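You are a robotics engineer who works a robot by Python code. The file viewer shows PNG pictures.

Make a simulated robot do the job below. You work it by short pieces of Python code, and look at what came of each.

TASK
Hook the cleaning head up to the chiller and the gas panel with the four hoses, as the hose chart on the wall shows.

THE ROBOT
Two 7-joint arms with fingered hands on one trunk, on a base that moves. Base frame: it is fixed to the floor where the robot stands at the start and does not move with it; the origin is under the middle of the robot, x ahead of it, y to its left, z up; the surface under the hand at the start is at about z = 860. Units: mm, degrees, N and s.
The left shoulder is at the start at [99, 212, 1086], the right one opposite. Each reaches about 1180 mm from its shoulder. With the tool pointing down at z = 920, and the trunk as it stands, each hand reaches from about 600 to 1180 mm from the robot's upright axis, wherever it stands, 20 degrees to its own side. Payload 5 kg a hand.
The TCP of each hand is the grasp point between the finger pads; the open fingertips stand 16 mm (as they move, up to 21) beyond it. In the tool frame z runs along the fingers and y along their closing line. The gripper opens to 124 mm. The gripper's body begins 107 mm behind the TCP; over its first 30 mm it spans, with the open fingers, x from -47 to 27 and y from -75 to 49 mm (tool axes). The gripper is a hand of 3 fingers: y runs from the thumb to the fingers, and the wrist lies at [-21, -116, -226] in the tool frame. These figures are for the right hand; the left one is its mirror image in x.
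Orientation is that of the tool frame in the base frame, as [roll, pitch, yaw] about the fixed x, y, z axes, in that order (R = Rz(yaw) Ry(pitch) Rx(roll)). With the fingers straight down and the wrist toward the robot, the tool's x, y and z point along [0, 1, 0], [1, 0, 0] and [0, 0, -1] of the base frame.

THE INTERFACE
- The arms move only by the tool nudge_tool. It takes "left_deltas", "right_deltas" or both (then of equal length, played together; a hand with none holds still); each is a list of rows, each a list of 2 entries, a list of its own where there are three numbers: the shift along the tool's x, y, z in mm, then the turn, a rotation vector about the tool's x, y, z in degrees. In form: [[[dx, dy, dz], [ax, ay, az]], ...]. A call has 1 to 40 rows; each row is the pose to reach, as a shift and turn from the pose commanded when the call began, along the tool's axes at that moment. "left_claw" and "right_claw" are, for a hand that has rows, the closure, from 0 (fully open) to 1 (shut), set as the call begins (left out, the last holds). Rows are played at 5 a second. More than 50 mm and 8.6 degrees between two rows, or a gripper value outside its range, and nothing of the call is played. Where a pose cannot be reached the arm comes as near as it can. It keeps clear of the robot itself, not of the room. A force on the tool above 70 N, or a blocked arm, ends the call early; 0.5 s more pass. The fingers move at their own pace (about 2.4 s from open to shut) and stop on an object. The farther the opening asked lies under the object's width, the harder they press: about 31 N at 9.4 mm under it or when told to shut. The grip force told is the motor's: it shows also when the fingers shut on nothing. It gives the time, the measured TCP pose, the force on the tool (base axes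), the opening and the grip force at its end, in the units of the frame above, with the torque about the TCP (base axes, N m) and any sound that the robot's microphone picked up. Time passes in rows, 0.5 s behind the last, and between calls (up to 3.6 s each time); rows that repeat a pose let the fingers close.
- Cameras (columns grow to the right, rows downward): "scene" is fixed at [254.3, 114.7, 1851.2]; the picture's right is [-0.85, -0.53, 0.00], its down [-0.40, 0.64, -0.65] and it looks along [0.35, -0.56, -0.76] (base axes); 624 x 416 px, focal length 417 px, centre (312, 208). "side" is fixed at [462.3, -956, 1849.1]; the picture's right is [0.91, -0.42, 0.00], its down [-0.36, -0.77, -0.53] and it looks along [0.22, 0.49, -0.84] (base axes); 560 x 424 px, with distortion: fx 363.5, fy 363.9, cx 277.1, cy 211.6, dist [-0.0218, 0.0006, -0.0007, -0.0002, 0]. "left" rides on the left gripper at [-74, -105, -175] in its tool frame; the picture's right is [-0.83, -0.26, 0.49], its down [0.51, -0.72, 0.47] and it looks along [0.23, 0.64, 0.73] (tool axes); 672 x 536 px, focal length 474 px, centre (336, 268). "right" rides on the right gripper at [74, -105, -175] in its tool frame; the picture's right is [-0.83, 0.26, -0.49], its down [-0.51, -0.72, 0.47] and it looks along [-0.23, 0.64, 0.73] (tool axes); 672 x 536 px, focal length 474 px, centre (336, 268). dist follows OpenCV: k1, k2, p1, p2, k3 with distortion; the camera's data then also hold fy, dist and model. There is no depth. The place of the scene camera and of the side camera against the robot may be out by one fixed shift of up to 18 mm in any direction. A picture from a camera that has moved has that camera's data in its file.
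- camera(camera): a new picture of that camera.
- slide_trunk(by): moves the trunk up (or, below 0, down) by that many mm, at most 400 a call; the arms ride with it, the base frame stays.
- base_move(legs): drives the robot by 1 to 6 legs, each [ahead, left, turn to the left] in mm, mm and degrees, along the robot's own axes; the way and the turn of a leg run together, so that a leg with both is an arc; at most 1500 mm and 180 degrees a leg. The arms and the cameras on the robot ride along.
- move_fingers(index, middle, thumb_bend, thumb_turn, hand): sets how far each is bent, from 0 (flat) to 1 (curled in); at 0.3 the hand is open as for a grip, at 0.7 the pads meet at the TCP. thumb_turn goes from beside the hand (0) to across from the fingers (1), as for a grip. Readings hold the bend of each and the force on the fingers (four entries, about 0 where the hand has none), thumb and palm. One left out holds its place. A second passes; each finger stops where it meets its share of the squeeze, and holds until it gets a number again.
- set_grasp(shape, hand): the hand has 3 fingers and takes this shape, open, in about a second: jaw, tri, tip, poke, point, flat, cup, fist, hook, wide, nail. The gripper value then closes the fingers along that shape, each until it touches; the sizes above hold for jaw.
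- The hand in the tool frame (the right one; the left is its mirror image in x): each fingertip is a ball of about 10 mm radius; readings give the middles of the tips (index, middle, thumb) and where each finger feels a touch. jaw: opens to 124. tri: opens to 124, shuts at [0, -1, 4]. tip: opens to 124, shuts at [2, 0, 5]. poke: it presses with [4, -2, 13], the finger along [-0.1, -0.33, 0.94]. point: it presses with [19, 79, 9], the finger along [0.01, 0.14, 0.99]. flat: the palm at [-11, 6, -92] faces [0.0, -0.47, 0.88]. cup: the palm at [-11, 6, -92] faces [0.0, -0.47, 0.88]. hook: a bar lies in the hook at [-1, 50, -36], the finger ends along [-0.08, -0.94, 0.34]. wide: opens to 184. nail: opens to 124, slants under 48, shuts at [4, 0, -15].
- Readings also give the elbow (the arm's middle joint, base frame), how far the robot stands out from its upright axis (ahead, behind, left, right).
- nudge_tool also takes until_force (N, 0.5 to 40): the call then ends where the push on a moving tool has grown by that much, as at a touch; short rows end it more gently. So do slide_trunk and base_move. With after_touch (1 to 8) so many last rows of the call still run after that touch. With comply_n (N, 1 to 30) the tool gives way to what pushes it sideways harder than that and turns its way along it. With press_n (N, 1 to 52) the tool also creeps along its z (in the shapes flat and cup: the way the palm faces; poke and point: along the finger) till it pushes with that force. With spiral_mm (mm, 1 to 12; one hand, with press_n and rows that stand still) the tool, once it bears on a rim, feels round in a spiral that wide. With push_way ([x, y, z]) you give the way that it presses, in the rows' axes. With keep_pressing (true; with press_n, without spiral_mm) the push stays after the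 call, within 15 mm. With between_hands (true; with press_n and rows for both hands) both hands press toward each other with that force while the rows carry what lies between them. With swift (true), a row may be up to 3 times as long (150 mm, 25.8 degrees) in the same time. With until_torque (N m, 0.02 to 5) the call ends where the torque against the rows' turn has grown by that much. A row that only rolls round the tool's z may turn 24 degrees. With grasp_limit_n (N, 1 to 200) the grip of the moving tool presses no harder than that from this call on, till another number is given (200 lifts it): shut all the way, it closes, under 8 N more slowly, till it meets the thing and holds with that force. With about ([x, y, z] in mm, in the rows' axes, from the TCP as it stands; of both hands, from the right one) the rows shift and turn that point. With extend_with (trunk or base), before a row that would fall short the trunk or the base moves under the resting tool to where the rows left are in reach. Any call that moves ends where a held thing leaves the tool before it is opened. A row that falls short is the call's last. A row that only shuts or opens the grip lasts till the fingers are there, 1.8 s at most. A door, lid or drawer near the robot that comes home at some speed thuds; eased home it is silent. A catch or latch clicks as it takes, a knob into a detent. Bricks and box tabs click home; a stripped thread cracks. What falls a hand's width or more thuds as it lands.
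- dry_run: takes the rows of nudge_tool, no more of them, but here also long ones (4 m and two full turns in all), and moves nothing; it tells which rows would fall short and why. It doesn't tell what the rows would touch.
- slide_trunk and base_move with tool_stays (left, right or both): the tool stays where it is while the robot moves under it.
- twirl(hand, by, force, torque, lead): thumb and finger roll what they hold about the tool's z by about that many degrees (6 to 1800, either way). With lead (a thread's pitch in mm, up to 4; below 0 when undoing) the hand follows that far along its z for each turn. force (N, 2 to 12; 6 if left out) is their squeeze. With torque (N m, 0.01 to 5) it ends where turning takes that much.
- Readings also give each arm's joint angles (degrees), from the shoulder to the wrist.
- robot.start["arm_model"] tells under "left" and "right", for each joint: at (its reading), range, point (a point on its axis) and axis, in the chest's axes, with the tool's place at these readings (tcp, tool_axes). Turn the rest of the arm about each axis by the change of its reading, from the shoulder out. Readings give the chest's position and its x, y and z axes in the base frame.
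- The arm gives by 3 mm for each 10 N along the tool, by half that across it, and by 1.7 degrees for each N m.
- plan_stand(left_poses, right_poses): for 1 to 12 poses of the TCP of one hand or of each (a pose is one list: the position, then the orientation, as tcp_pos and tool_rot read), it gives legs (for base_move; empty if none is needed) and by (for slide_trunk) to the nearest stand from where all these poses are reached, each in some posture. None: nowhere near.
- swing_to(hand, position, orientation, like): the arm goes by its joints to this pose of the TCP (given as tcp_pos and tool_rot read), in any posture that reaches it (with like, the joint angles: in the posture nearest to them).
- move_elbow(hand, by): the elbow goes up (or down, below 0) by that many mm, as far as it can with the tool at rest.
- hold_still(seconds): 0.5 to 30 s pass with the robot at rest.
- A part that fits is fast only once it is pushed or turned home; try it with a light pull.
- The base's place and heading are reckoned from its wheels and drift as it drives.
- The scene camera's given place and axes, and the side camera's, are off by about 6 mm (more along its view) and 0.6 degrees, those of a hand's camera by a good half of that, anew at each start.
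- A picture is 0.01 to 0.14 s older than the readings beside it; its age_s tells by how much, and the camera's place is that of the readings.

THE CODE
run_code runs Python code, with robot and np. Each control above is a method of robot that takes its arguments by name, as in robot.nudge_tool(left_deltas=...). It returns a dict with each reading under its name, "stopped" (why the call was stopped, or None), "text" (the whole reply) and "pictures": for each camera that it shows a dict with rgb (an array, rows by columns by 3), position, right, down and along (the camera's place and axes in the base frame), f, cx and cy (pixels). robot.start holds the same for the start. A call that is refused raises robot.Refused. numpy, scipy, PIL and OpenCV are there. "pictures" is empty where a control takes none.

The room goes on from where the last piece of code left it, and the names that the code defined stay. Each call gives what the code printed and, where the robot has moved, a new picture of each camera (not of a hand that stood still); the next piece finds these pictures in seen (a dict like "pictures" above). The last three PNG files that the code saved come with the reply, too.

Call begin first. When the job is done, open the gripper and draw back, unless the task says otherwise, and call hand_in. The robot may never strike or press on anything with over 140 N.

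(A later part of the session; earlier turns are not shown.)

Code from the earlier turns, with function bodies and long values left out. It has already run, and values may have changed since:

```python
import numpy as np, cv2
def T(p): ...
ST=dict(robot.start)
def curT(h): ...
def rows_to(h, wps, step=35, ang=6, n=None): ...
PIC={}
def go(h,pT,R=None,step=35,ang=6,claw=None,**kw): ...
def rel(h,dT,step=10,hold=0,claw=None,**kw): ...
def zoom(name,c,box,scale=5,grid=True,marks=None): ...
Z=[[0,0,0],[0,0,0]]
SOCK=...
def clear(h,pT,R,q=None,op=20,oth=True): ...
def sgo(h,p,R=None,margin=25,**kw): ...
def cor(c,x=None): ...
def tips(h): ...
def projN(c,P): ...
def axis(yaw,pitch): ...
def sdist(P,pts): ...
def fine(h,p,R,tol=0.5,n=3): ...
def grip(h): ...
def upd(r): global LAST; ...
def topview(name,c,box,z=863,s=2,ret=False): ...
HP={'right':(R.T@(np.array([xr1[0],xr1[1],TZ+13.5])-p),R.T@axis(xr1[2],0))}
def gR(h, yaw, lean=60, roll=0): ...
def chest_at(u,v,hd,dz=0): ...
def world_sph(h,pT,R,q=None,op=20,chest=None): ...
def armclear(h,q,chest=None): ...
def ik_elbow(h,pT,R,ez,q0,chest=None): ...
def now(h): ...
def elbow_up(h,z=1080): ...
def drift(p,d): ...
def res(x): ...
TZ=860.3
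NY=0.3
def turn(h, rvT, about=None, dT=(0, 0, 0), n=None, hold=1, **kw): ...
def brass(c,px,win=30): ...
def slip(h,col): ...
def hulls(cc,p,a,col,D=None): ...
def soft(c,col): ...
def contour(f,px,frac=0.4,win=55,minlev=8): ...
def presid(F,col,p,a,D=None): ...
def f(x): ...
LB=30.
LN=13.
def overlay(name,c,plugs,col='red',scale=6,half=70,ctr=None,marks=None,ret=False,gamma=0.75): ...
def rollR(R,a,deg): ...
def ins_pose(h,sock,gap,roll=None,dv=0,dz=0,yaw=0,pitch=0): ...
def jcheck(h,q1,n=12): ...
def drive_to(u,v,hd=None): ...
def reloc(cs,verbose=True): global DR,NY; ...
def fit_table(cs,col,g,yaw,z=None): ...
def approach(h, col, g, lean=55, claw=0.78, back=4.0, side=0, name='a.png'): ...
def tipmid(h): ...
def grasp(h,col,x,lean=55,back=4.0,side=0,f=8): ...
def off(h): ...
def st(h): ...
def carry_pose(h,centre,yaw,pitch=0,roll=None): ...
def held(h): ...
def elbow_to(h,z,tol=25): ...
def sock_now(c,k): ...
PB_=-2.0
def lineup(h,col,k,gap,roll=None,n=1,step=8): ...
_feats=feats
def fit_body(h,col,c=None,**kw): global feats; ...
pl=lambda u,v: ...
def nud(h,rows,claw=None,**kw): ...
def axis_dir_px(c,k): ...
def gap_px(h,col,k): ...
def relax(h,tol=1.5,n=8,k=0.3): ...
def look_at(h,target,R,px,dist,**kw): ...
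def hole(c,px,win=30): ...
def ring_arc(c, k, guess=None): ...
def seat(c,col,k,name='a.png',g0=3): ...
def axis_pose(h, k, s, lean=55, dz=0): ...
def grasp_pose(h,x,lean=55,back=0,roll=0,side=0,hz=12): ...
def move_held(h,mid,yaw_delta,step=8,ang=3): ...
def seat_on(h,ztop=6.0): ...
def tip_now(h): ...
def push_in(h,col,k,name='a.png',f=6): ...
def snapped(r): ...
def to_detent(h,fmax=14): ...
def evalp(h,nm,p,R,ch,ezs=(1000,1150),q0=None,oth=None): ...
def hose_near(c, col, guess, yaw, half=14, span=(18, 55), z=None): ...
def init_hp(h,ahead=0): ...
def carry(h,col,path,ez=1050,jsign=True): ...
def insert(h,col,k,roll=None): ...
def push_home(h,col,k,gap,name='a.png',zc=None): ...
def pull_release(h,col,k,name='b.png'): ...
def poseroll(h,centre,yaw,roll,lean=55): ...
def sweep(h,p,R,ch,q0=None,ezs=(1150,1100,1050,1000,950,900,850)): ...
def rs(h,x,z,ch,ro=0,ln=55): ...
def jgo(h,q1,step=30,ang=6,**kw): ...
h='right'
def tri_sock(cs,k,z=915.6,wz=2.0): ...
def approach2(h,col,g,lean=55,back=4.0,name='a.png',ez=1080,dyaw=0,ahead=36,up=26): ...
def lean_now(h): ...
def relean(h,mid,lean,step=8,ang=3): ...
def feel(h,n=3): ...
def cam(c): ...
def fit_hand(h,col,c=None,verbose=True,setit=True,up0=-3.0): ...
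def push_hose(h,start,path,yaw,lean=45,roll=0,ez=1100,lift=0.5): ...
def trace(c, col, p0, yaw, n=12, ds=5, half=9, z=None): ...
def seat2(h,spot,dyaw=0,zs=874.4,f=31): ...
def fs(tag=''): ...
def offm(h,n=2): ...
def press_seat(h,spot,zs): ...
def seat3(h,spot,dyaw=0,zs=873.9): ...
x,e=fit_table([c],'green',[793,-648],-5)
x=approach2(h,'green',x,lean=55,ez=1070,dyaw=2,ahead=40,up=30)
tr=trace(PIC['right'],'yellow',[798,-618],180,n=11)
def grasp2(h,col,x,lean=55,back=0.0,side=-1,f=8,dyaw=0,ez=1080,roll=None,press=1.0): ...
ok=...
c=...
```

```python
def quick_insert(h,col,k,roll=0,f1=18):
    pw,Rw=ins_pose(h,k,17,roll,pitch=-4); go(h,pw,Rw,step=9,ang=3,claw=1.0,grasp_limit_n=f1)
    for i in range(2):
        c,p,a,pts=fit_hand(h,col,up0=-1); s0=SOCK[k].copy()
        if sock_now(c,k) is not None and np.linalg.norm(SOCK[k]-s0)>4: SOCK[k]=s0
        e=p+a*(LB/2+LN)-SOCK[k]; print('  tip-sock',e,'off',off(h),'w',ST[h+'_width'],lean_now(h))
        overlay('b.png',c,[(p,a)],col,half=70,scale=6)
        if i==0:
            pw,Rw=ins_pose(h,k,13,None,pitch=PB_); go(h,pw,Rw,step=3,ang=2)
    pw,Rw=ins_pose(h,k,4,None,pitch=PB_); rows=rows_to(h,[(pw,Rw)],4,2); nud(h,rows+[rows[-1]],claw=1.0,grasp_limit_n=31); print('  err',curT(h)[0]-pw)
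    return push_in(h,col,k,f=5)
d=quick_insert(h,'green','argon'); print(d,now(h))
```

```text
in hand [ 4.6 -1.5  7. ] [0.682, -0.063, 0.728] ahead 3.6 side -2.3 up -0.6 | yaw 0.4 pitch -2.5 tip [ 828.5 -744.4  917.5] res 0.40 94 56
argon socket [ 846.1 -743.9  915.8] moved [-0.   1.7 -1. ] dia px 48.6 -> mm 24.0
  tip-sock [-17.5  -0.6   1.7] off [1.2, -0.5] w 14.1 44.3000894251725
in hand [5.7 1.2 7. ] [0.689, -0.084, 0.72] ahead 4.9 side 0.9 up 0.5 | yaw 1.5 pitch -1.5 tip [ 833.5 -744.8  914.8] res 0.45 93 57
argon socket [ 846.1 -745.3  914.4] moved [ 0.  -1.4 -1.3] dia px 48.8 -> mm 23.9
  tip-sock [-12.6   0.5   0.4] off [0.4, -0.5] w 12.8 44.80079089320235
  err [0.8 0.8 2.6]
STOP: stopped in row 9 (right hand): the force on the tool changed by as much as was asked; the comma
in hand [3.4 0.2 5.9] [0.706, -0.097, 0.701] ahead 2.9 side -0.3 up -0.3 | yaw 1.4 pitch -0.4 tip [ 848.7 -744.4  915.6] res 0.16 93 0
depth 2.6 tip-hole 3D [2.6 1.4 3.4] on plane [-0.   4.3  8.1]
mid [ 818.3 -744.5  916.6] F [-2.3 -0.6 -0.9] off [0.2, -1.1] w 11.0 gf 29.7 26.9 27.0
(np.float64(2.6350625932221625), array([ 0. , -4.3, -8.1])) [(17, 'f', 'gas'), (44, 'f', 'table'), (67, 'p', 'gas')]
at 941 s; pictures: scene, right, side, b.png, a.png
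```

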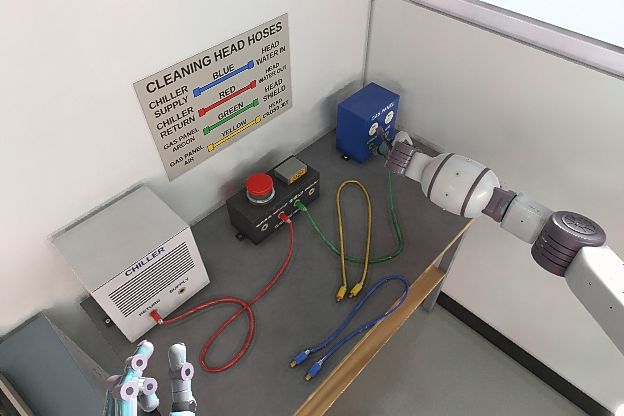

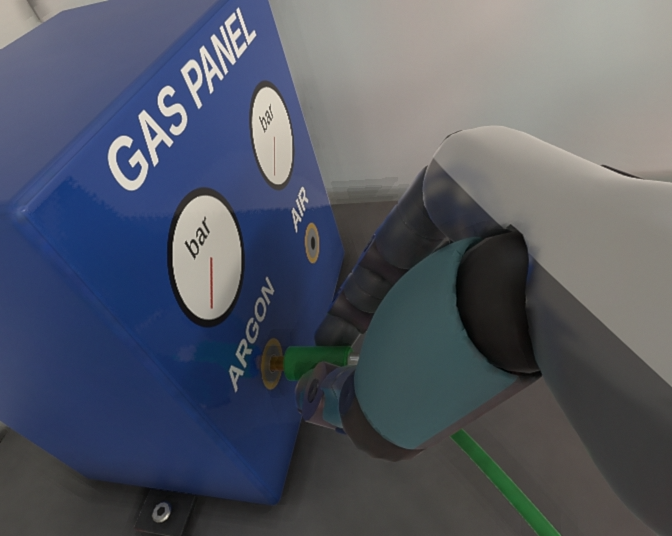

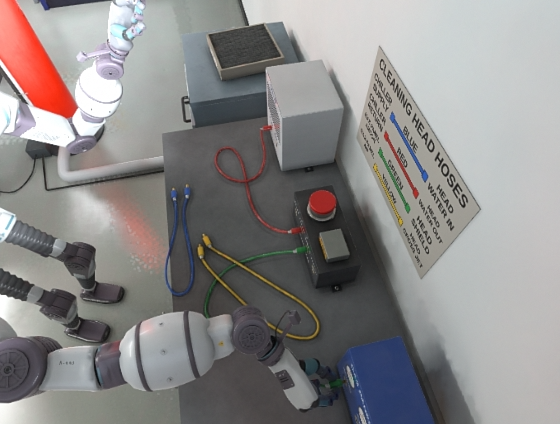

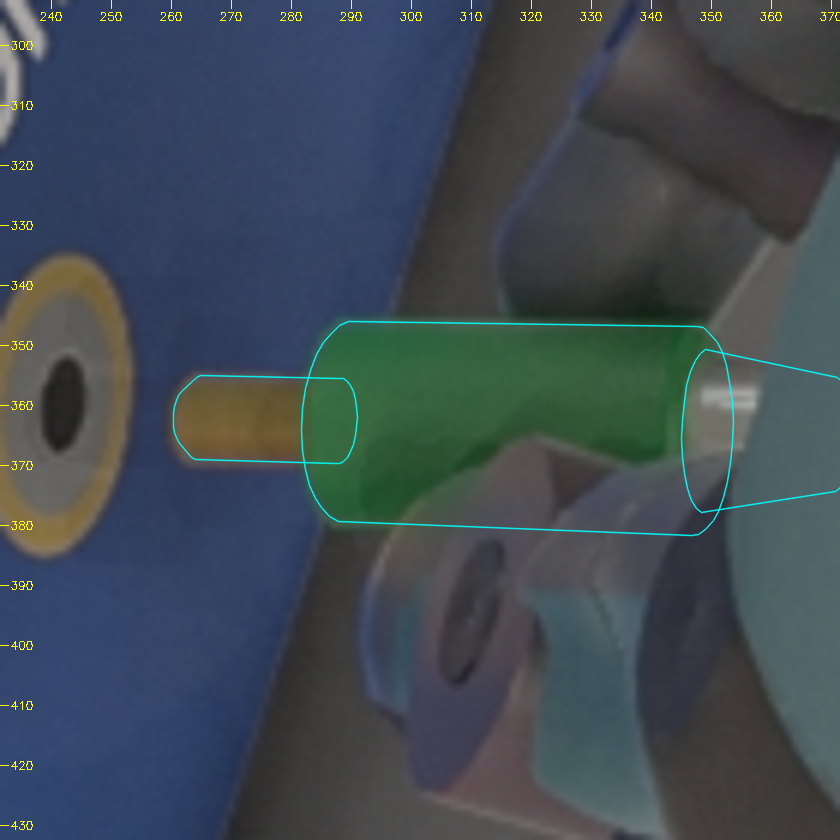

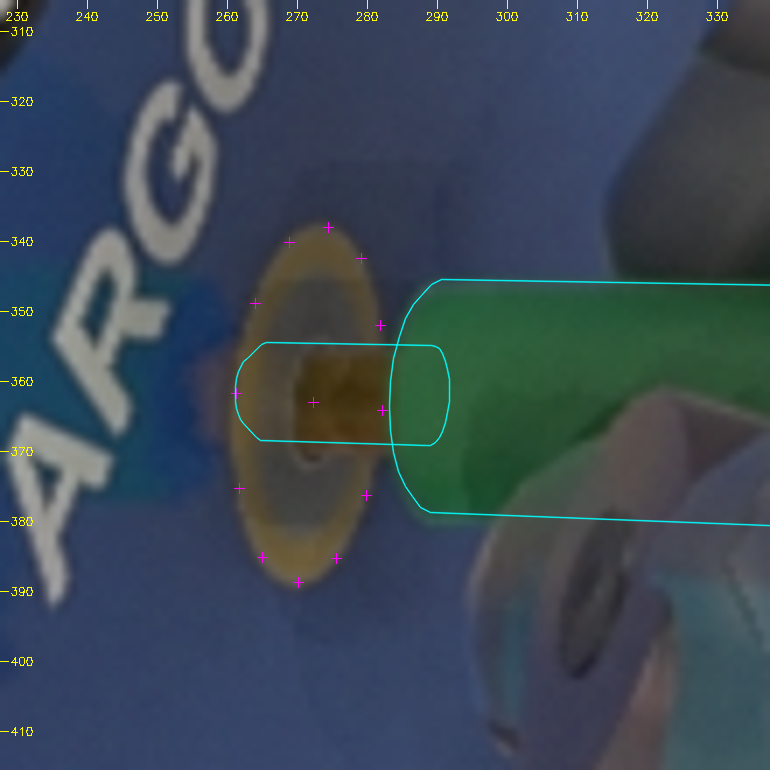

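```python
SOCK['argon']=np.array([844.3,-744.4,915.6])
sn=to_detent(h,12); print(sn,now(h))
c=cam(h); zoom('a.png',c,(240,310,380,430),6)
```

```text
mid [ 822.8 -744.1  917.3] F [-13.4   2.1  -0.4] off [0.4, -0.2] w 10.9 gf 31.2 27.9 30.1
False [(12, 'f', 'gas'), (44, 'f', 'table'), (62, 'p', 'gas')]
at 945 s; pictures: scene, right, side, a.png
```

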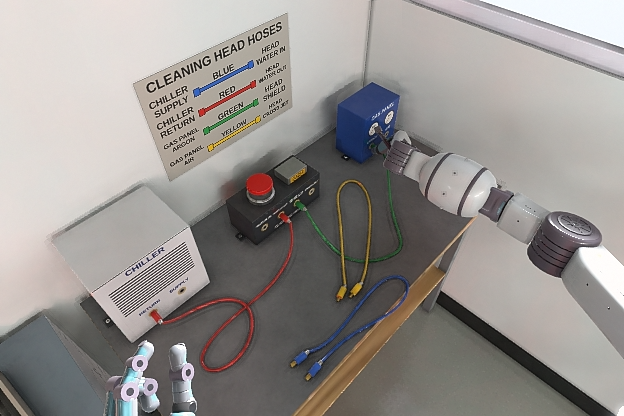

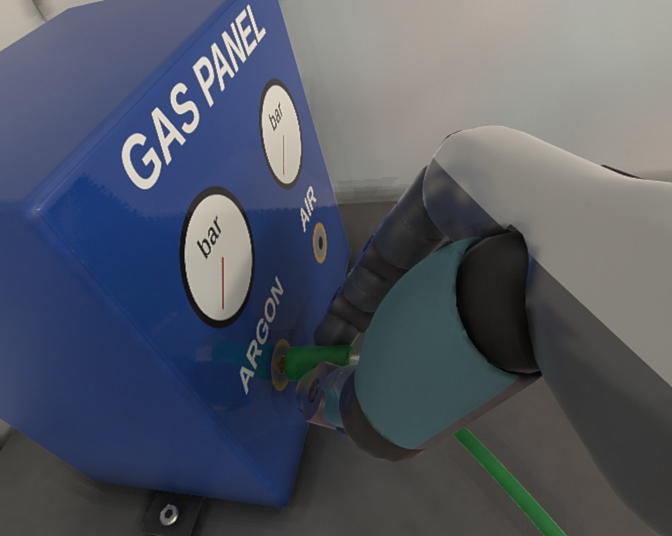

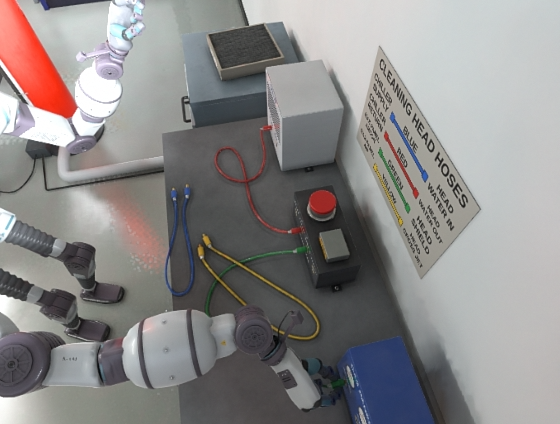

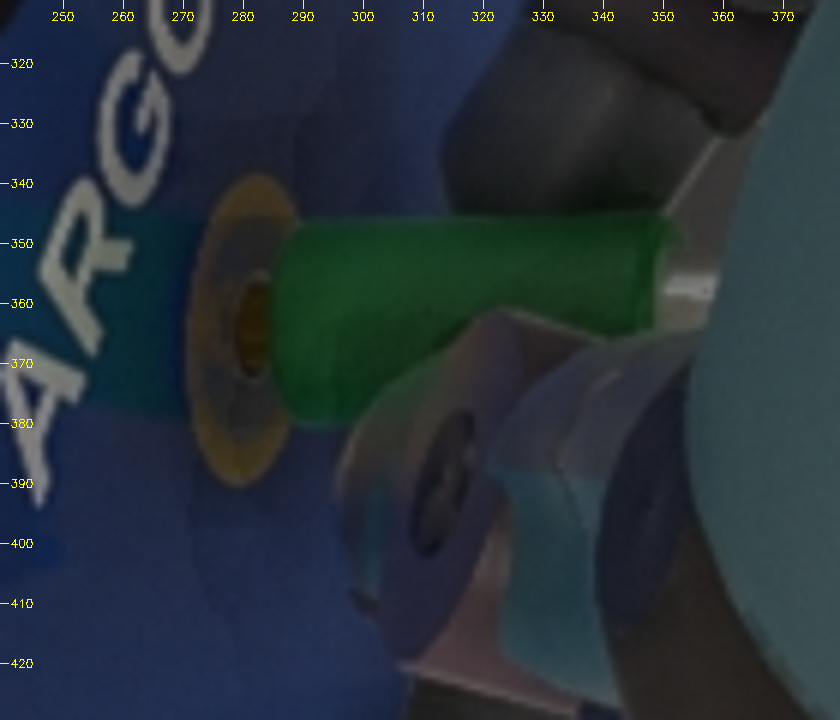

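```python
sn=push_home(h,'green','argon',4,zc=916.0)
```

```text
relaxed [ 1.5  0.2 -0.9]
mid [ 802.4 -742.8  914.9] F [-2.  -2.2  0.4] off [-0.6, -1.6] w 0.4 gf 30.9 25.1 16.7
relaxed [ 0.5 -1.6 -0.6]
mid [ 804.2 -742.4  916.4] F [-5.8 -1.   0.7] off [-1.5, -1.2] w 0.5 gf 30.9 24.6 18.0
mid [ 803.9 -744.6  916.7] F [-7.7 -0.8 -0.1] off [-2.0, -1.7] w 0.5 gf 30.6 24.7 18.5
mid [ 804.2 -745.   916. ] F [-13.1  -0.2   0.1] off [-1.0, -0.7] w 0.5 gf 30.8 25.7 19.6
mid [ 805.2 -747.9  916.2] F [-18.6   0.3  -0.5] off [-1.1, 0.6] w 0.5 gf 30.7 27.3 20.2
mid [ 805.8 -748.1  916.7] F [-21.5  -0.8  -0.4] off [-0.7, -0.9] w 0.4 gf 31.3 29.2 20.5
mid [ 806.7 -748.4  916.5] F [-27.2   0.3  -0.2] off [-1.8, -0.1] w 0.4 gf 31.0 31.1 21.6
mid [ 806.9 -748.5  916.6] F [-30.6   0.9  -0.7] off [-2.1, -0.8] w 0.4 gf 31.0 32.6 22.0
mid [ 806.9 -748.6  917.1] F [-35.4   1.4   0.8] off [-1.7, 1.3] w 0.4 gf 14.7 32.8 19.5
  >> heard: snap
mid [ 816.5 -744.5  917.1] F [-17.7   1.6   4.2] off [-2.6, -1.1] w 0.1 gf 5.3 8.0 16.5
relaxed [-1.  -0.4  1.5]
snapped True
at 964 s; pictures: scene, right, side, a.png
```

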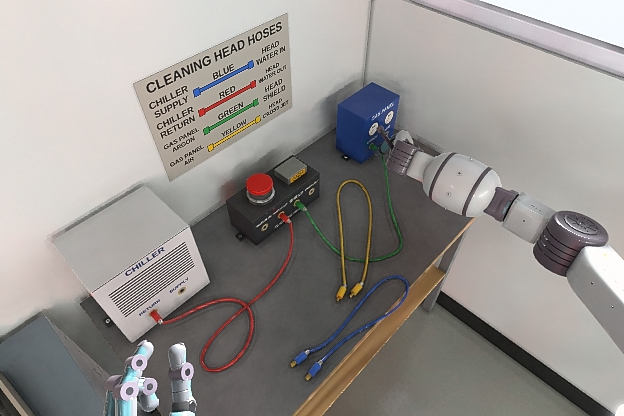

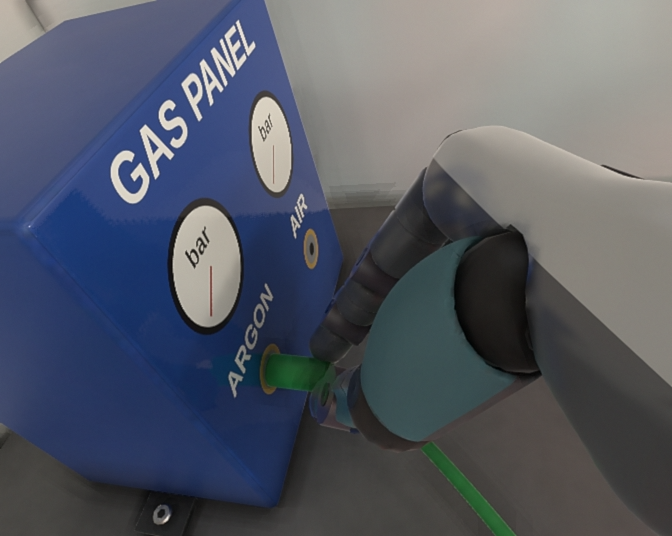

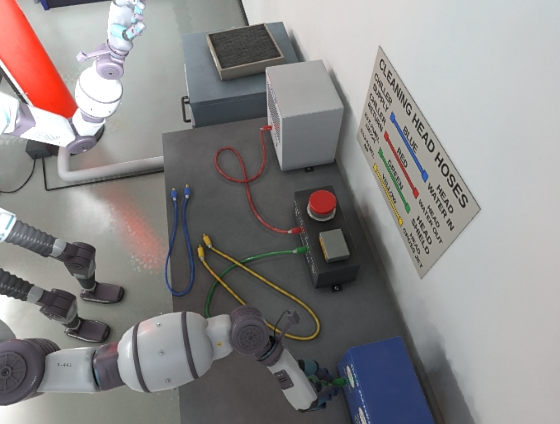

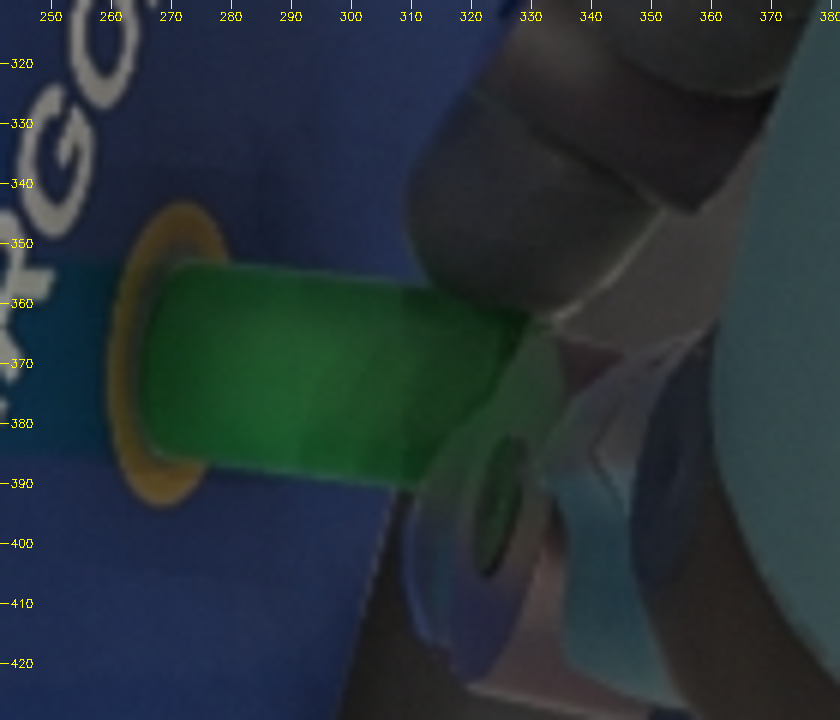

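```python
def pull_test(h,col,k,zc=None,name='b.png'):
    ax=axis(NY,0)
    rel(h,-ax*4,step=2); nud(h,[Z]*5,claw=0.8,grasp_limit_n=31)
    tgt=SOCK[k]-ax*22.5; tgt[2]=zc or SOCK[k][2]
    for i in range(2):
        e=tgt-tipmid(h)
        if np.linalg.norm(e)>1: rel(h,e,step=3,hold=1)
    nud(h,[Z]*5,claw=1.0,grasp_limit_n=20); st(h); relax(h,2.5,3)
    pull_release(h,col,k,name)
pull_test(h,'green','argon',916.3)
sgo(h,[740,-745,965],gR(h,0,55)); upd(robot.hold_still(seconds=.5)); c=cam(h)
P=projN(cor(c),[SOCK['argon']])[0]; zoom('a.png',c,(P[0]-50,P[1]-50,P[0]+90,P[1]+70),6)
```

```text
mid [ 822.7 -742.7  917. ] F [0.1 0.2 0.6] off [-0.8, -1.5] w 9.6 gf 20.4 17.6 17.7
relaxed [0.1 0.2 0.6]
mid [ 822.2 -742.7  917.9] F [ 8.  -1.   1.9] off [-0.8, -2.6] w 9.1 gf 20.5 18.4 16.7
moved [-0.5  0.   1. ]
relaxed [ 0.9 -0.2  1.4]
at 980 s; pictures: scene, right, side, b.png, a.png
```

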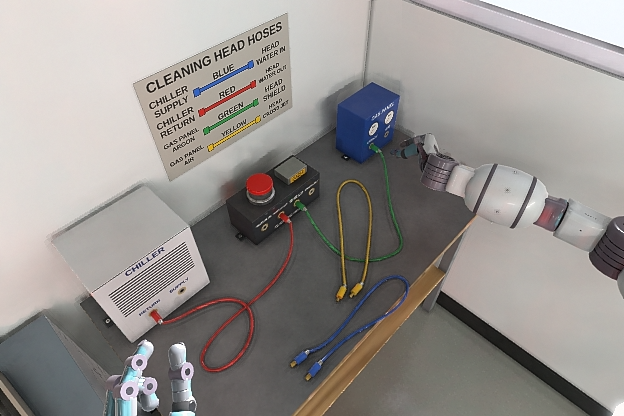

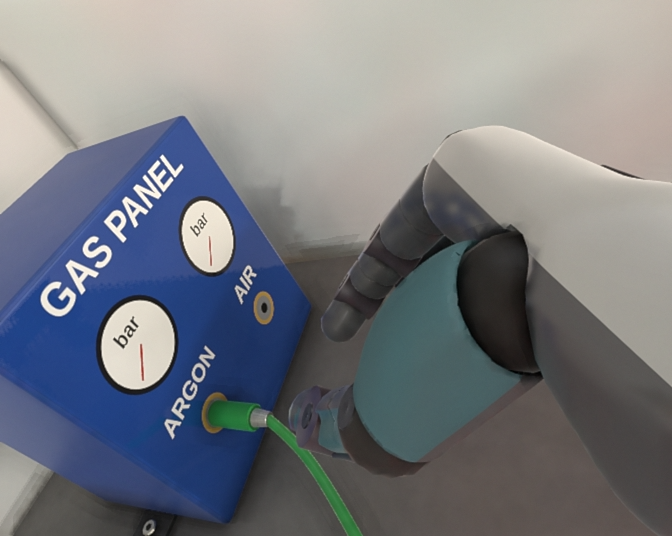

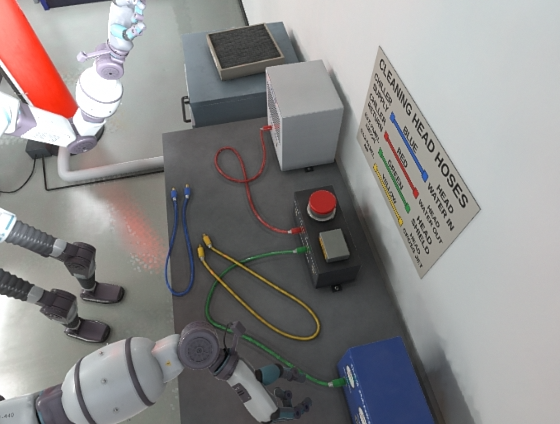

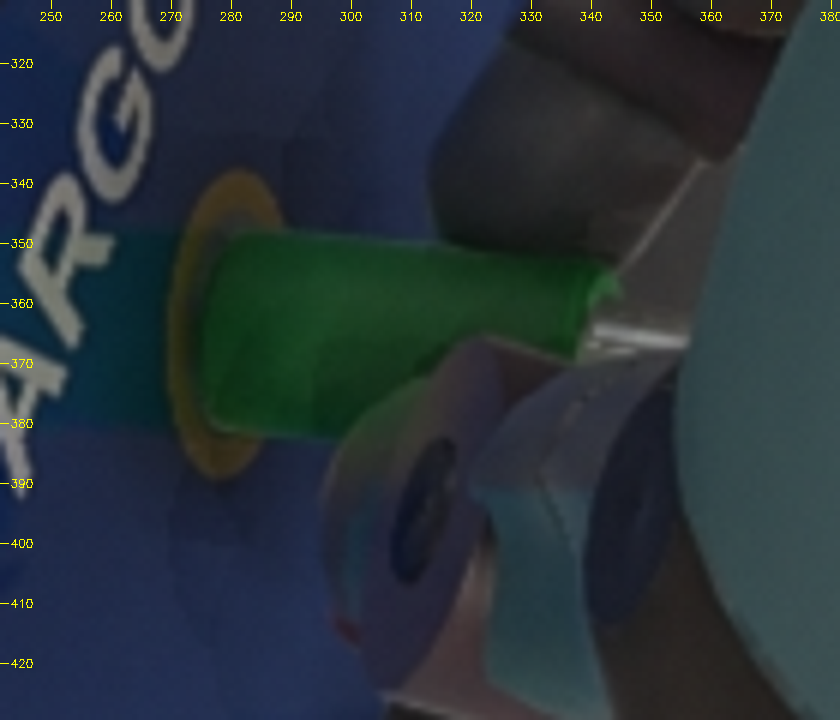

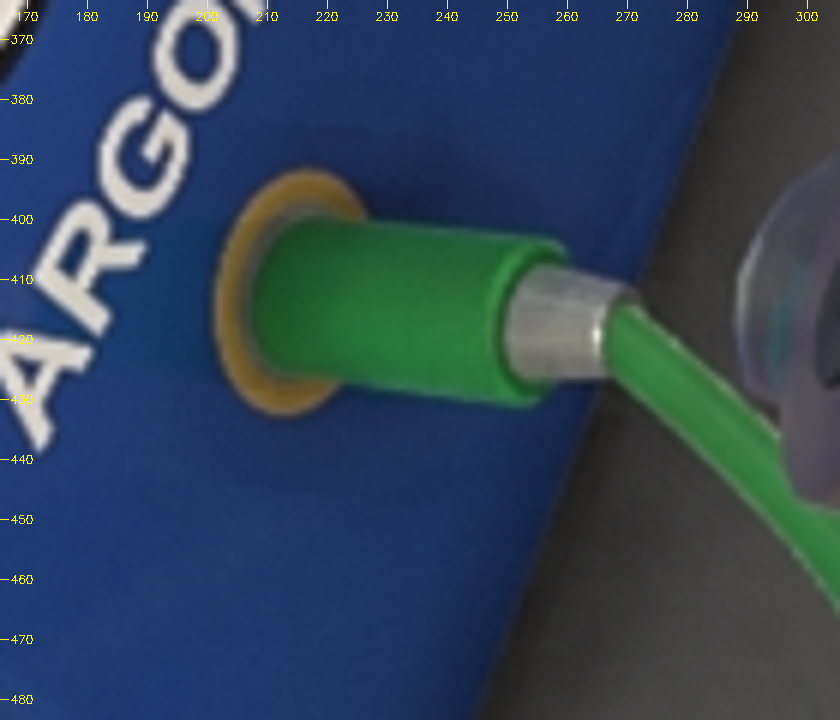

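```python
sgo(h,[600,-560,1090],gR(h,20,25)); elbow_to(h,1150,40); upd(robot.hold_still(seconds=.5))
c2=cam('scene'); topview('b.png',c2,(400,900,-900,150),s=1.5)
for x_ in ([565,-270,105],[530,-300,88],[508,-200,110],[640,-280,50],[715,-150,75]):
    p,R=grasp_pose(h,np.array(x_,float),55,0,roll=3); print(x_,sweep(h,p,R,None))
```

```text
[565, -270, 105] []
[530, -300, 88] [(1150, 133, 'ft', 37, -9), (1100, 128, 'ft', 37, -16), (1050, 122, 'ft', 37, -23), (1000, 117, 'ft', 37, -31), (950, 112, 'ft', 37, -38), (900, 107, 'ft', 37, -46), (850, 101, 'ft', 37, -56)]
[508, -200, 110] [(1150, 109, 'ft', 27, -18), (1100, 102, 'ft', 43, -24), (1050, 95, 'ft', 43, -31), (1000, 87, 'ft', 43, -38), (950, 79, 'ft', 43, -46), (900, 70, 'ft', 43, -55), (850, 62, 'ft', 43, -65)]
[640, -280, 50] [(1150, 116, 'ft', 11, -49), (1100, 109, 'ft', 20, -50), (1050, 103, 'ft', 29, -52), (1000, 97, 'ft', 36, -53), (950, 90, 'ft', 36, -55), (900, 83, 'ft', 36, -57), (850, 78, 'ft', 36, -59)]
[715, -150, 75] [(1150, 105, 'ft', 34, -20), (1100, 88, 'ft', 45, -24), (1050, 71, 'ft', 45, -28), (1000, 54, 'ft', 44, -33), (950, 36, 'ft', 41, -38), (900, 19, 'ft', 37, -45), (850, 5, 'ft', 29, -52)]
at 983 s; pictures: scene, right, side, b.png
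```

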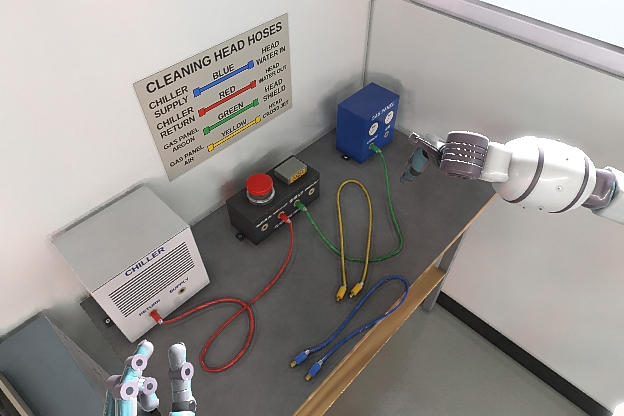

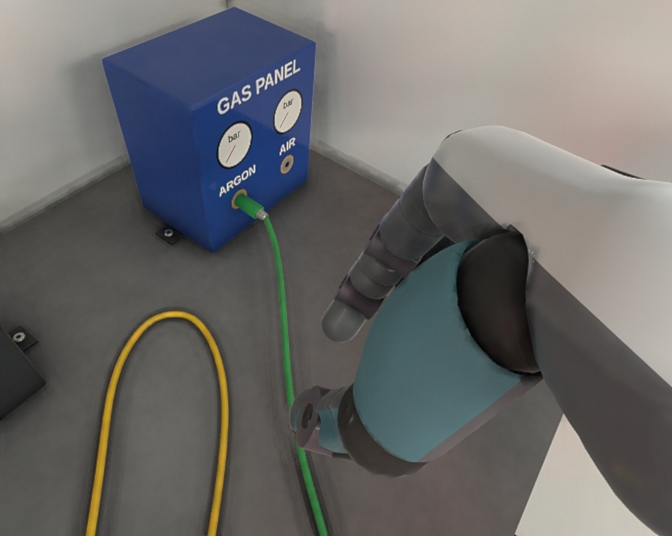

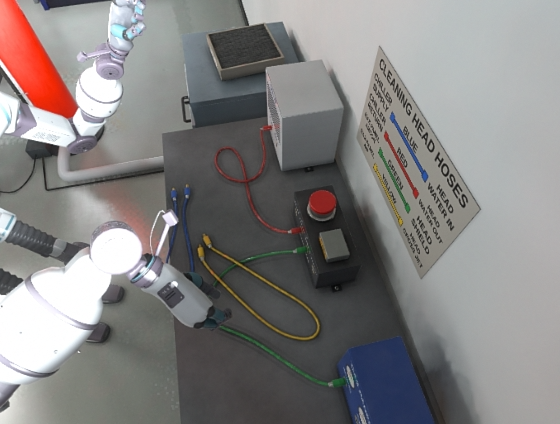

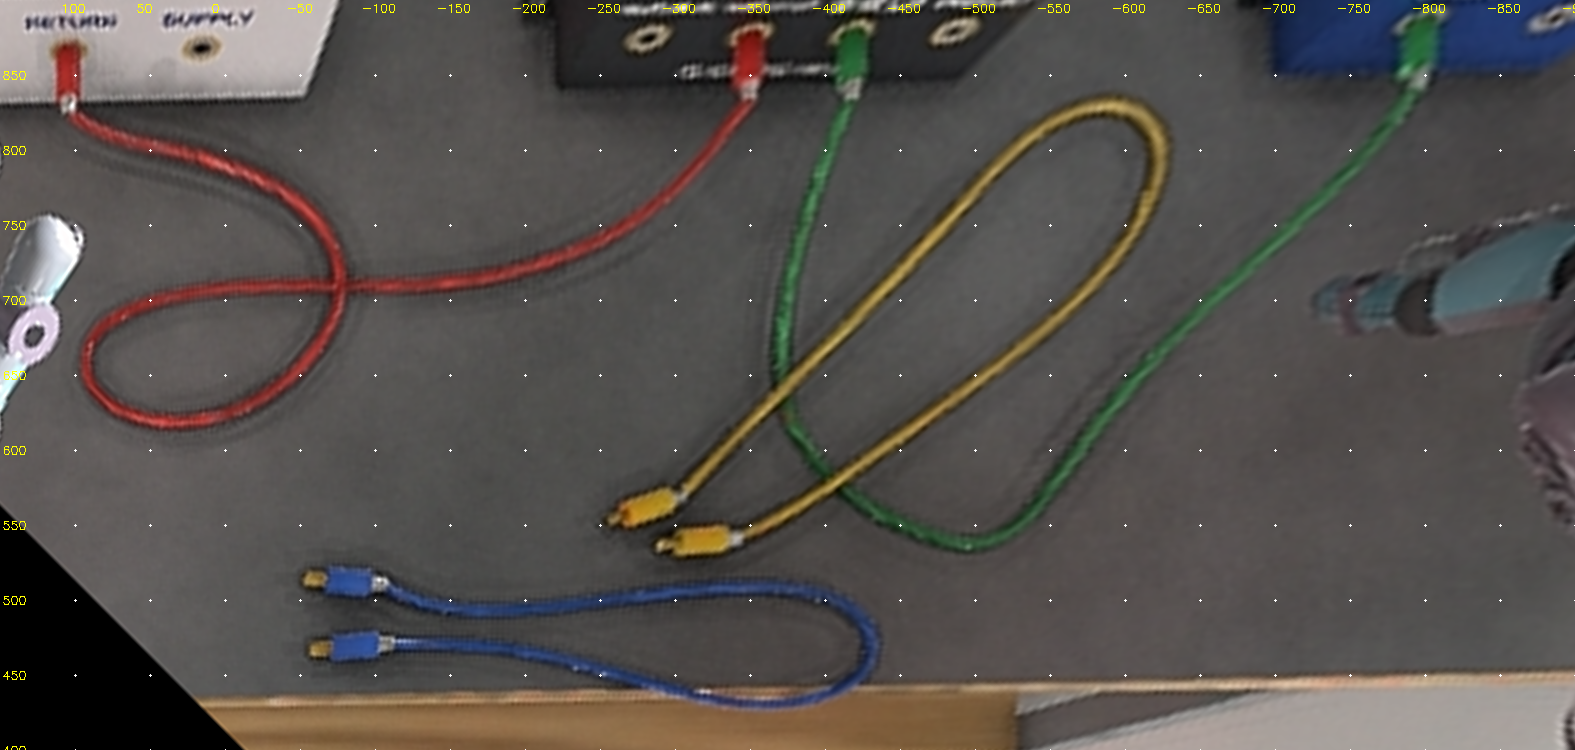

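```python
print(rs(h,[575,-348,40],0,None,6,45))
push_hose(h,[575,-348],[[615,-315],[655,-288],[690,-272]],40,45,roll=6,ez=1060)
sgo(h,[600,-330,1000],gR(h,70,45)); elbow_to(h,1060,40); upd(robot.hold_still(seconds=.5))
c=cam(h); topview('a.png',c,(480,860,-450,-50),s=2.2); c2=cam('side'); topview('b.png',c2,(400,900,-850,150),s=1.5); print(ST[h+'_joint angles'])
```

```text
[(1150, 167, 'er', 21), (1100, 162, 'ft', 27), (1050, 156, 'ft', 27), (1000, 151, 'ft', 27), (950, 143, 'ft', 27), (900, 136, 'ft', 27), (850, 130, 'ft', 27)]
STOP: stopped in row 8 (right hand): the force on the tool changed by as much as was asked; the comma
[[ 580.7 -351.9  873. ]
 [ 568.5 -340.2  871.8]] None
mid [ 613.3 -312.3  873.1] F [0.4 0.9 0.1] off None w 0.0 gf 9.8 0.0 0.0
mid [ 655.8 -289.3  876.6] F [ 0.3 -1.   0. ] off None w 0.0 gf 10.2 0.0 0.0
mid [ 689.5 -271.2  873.4] F [-0.2  0.1  0. ] off None w 0.0 gf 9.4 0.0 0.1
[95.4, 44.1, -67.2, 107.9, 57.3, -47.2, 81.1]
at 1004 s; pictures: scene, right, side, a.png, b.png
```

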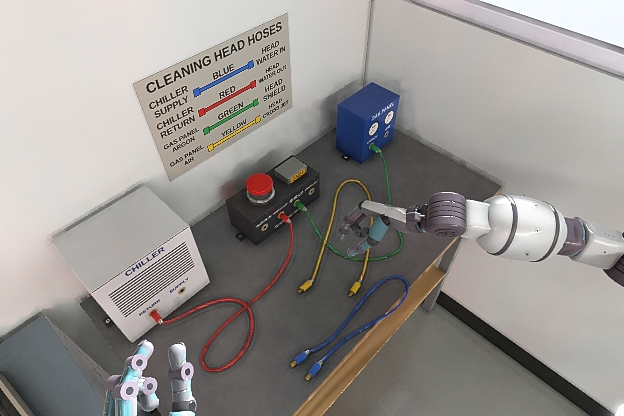

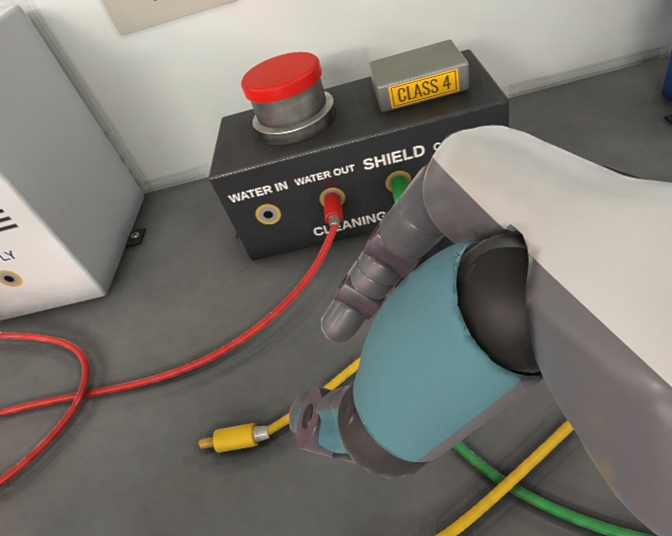

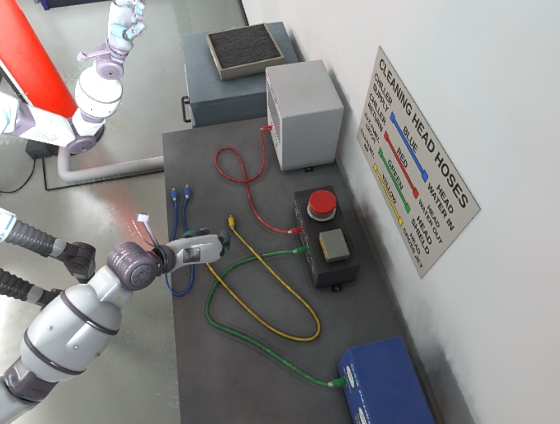

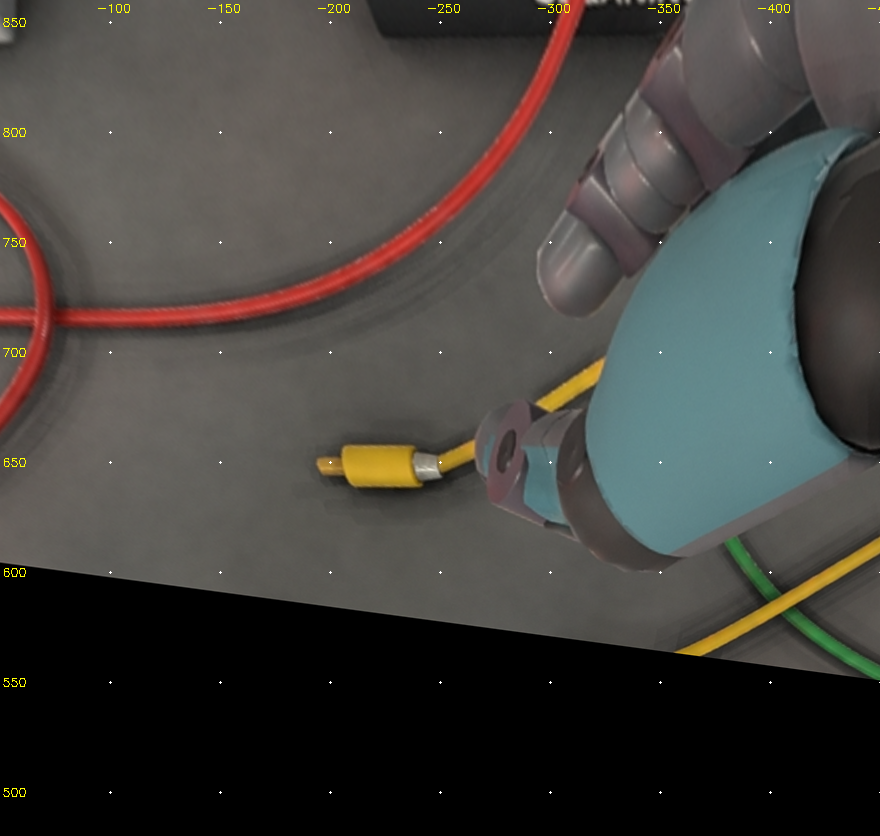

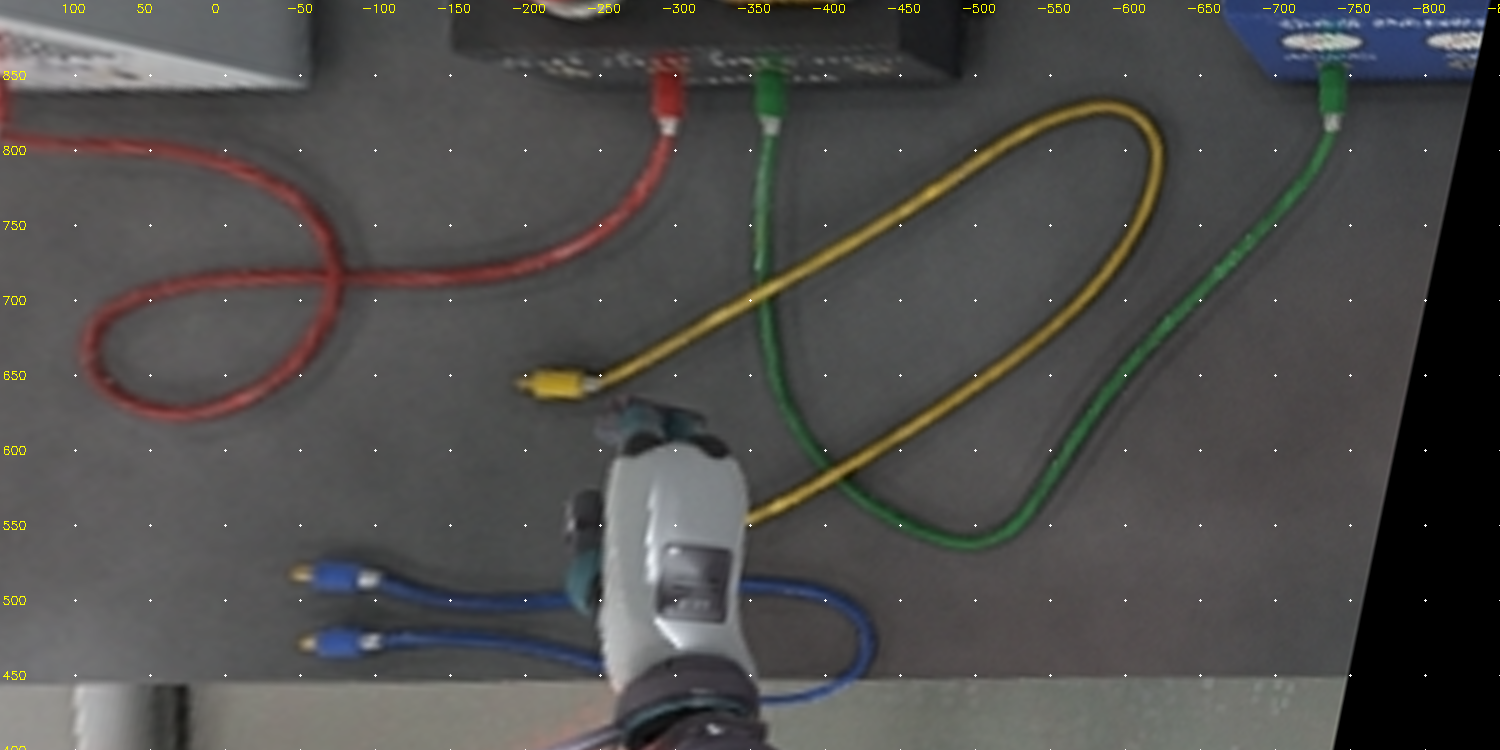

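```python
_presid0=presid; _feats0=_feats
def presid(F,col,p,a,D=None):
    if col!='yellow': return _presid0(F,col,p,a,D)
    cc,PB,PN=F; hb,hn,hf=hulls(cc,p,a,col,D); P=np.vstack([PB,PN])
    if not len(P): return np.zeros(1)
    return np.maximum(np.minimum(sdist(hb,P),sdist(hn,P)),-sdist(hf,P))
def _feats(c,col,p,a,held=False):
    if col!='yellow': return _feats0(c,col,p,a,held)
    cc=cor(c); bo,br=soft(c,col); pb=projN(cc,[p+a*4])[0]+([0,-8] if held else [0,0])
    P=contour(bo,pb,frac=0.3,win=70)
    if not len(P): return cc,P,P
    hb,hn,hf=hulls(cc,p,a,col); db,dn=sdist(hb,P),sdist(hn,P); keep=np.minimum(db,dn)<9
    nip=(db>2.5)&(dn<db)
    return cc,P[keep&~nip],P[keep&nip]
feats=_feats
tr=trace(c,'red',[716,-95],-90,n=14); print(tr)
x,e=fit_table([c],'yellow',[646,-224],89); print(x,e)
x=approach2(h,'yellow',x,lean=56,ez=1040,ahead=40,up=30)
tr=trace(PIC[h],'red',[716,-95],-90,n=14); print(tr)
```

```text
[[ 715.  -100.   -90.6]
 [ 715.  -105.   -90.3]
 [ 715.  -110.   -89.9]
 [ 715.  -115.   -89.5]
 [ 715.  -120.   -88.5]
 [ 715.3 -125.   -86.2]
 [ 715.7 -130.   -86.8]
 [ 715.8 -135.   -86.5]
 [ 716.3 -140.   -82.6]
 [ 717.1 -144.9  -83.4]
 [ 717.5 -149.9  -84.7]
 [ 718.1 -154.9  -80.6]]
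[ 645.  -227.1   89.8] 0.62
plug [ 646.2 -226.6   90.5] 0.56 [(28, 'f', 'table'), (61, 'p', 'table'), (80, 'fore', 'table')] [89.1, 35.1, -69.6, 89.9, 86.2, -29.9, 44.7]
[[ 715.5 -100.   -89.4]
 [ 715.5 -105.   -90.3]
 [ 715.5 -110.   -89.9]
 [ 715.5 -115.   -88.4]
 [ 715.7 -120.   -87.4]
 [ 716.  -125.   -87.3]
 [ 716.2 -130.   -86.8]
 [ 716.5 -135.   -84.2]
 [ 717.2 -139.9  -82.6]
 [ 717.8 -144.9  -82.2]
 [ 718.6 -149.9  -82.4]
 [ 719.2 -154.8  -80. ]]
at 1006 s; pictures: scene, right, side, a.png
```

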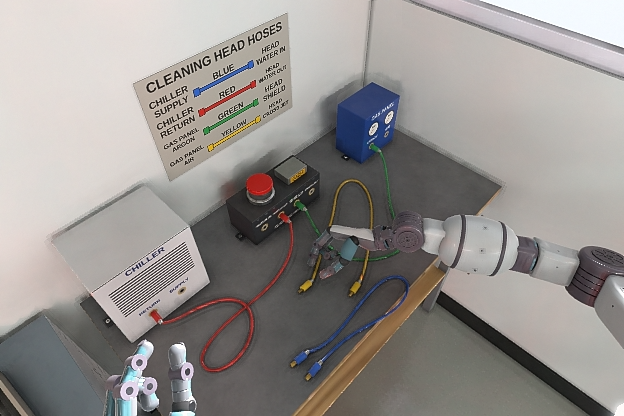

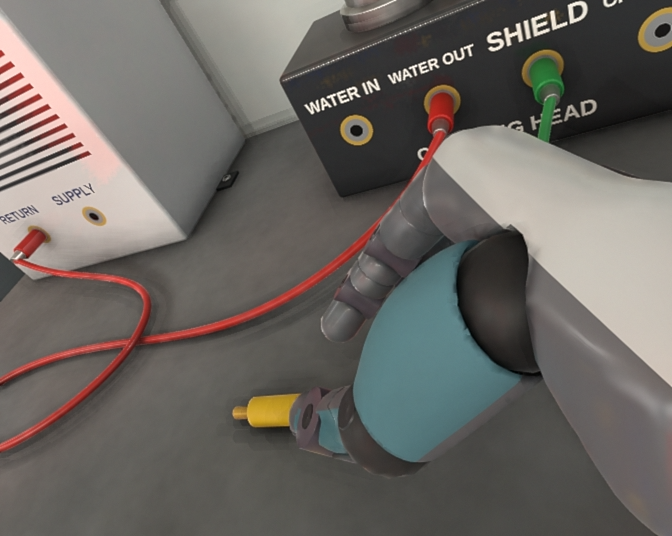

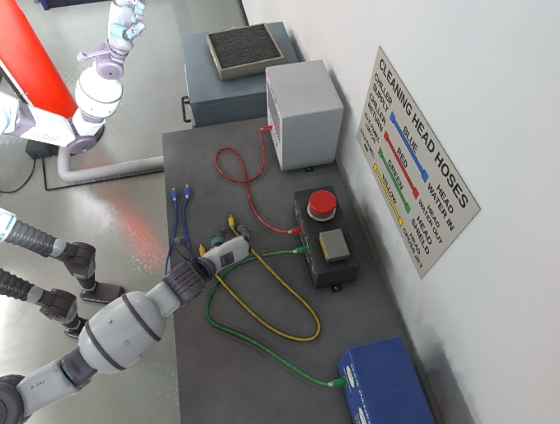

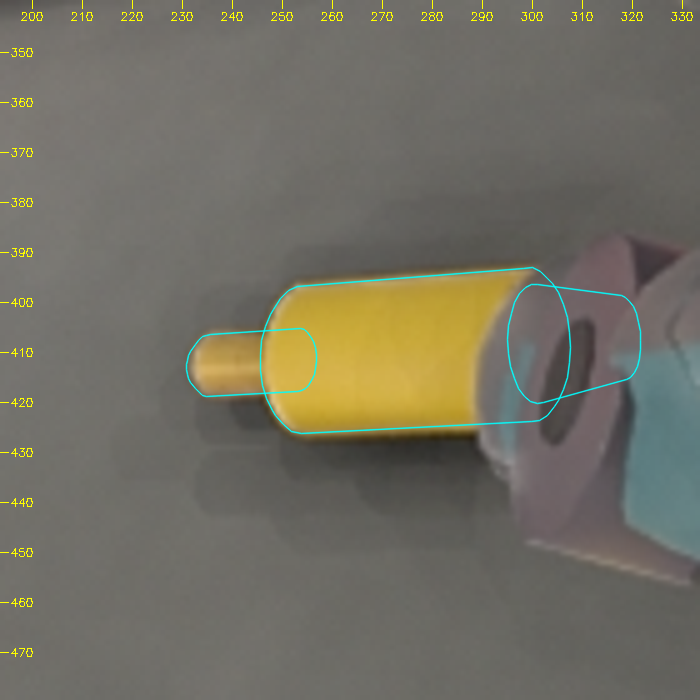

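```python
for x_,z in (([716,-130,70],12),([725,-230,35],60),([740,-380,8],70),([740,-600,-15],65),([740,-800,-22],50),([770,-828,-5],10),([825,-828,0],43)):
    p,R=grasp_pose(h,np.array(x_,float),56,0,roll=3); print(x_,sweep(h,p+[0,0,z],R,None,ezs=(1100,1050,1000)),clear(h,p+[0,0,z],R,None,12)[:2])
```

```text
[716, -130, 70] [(1100, 93, 'ft', 38, -30), (1050, 76, 'ft', 43, -34), (1000, 60, 'ft', 42, -37)] [(13, 'f', 'table'), (44, 'p', 'table')]
[725, -230, 35] [(1100, 128, 'ft', 17, -68), (1050, 111, 'ft', 24, -70), (1000, 92, 'ft', 32, -71)] [(61, 'f', 'table'), (92, 'p', 'table')]
[740, -380, 8] [(1100, 133, 'ft', 8, -86), (1050, 112, 'ft', 15, -88), (1000, 90, 'ft', 23, -89)] [(71, 'f', 'table'), (88, 'f', 'head')]
[740, -600, -15] [(1100, 130, 'ft', 5, -90), (1050, 106, 'ft', 13, -91), (1000, 82, 'ft', 21, -92)] [(66, 'f', 'table'), (97, 'p', 'table')]
[740, -800, -22] [(1100, 120, 'ft', 11, -76), (1050, 97, 'ft', 19, -77), (1000, 72, 'ft', 28, -77)] [(51, 'f', 'table'), (82, 'p', 'table')]
[770, -828, -5] [(1100, 93, 'ft', 18, -51), (1050, 75, 'ft', 28, -53), (1000, 56, 'ft', 38, -54)] [(11, 'f', 'table'), (42, 'p', 'table')]
[825, -828, 0] [(1100, 115, 'ft', 32, -43), (1050, 88, 'ft', 37, -45), (1000, 61, 'ft', 33, -43)] [(9, 'f', 'gas'), (44, 'f', 'table')]
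at 1006 s; pictures: none, as the robot has not moved
```

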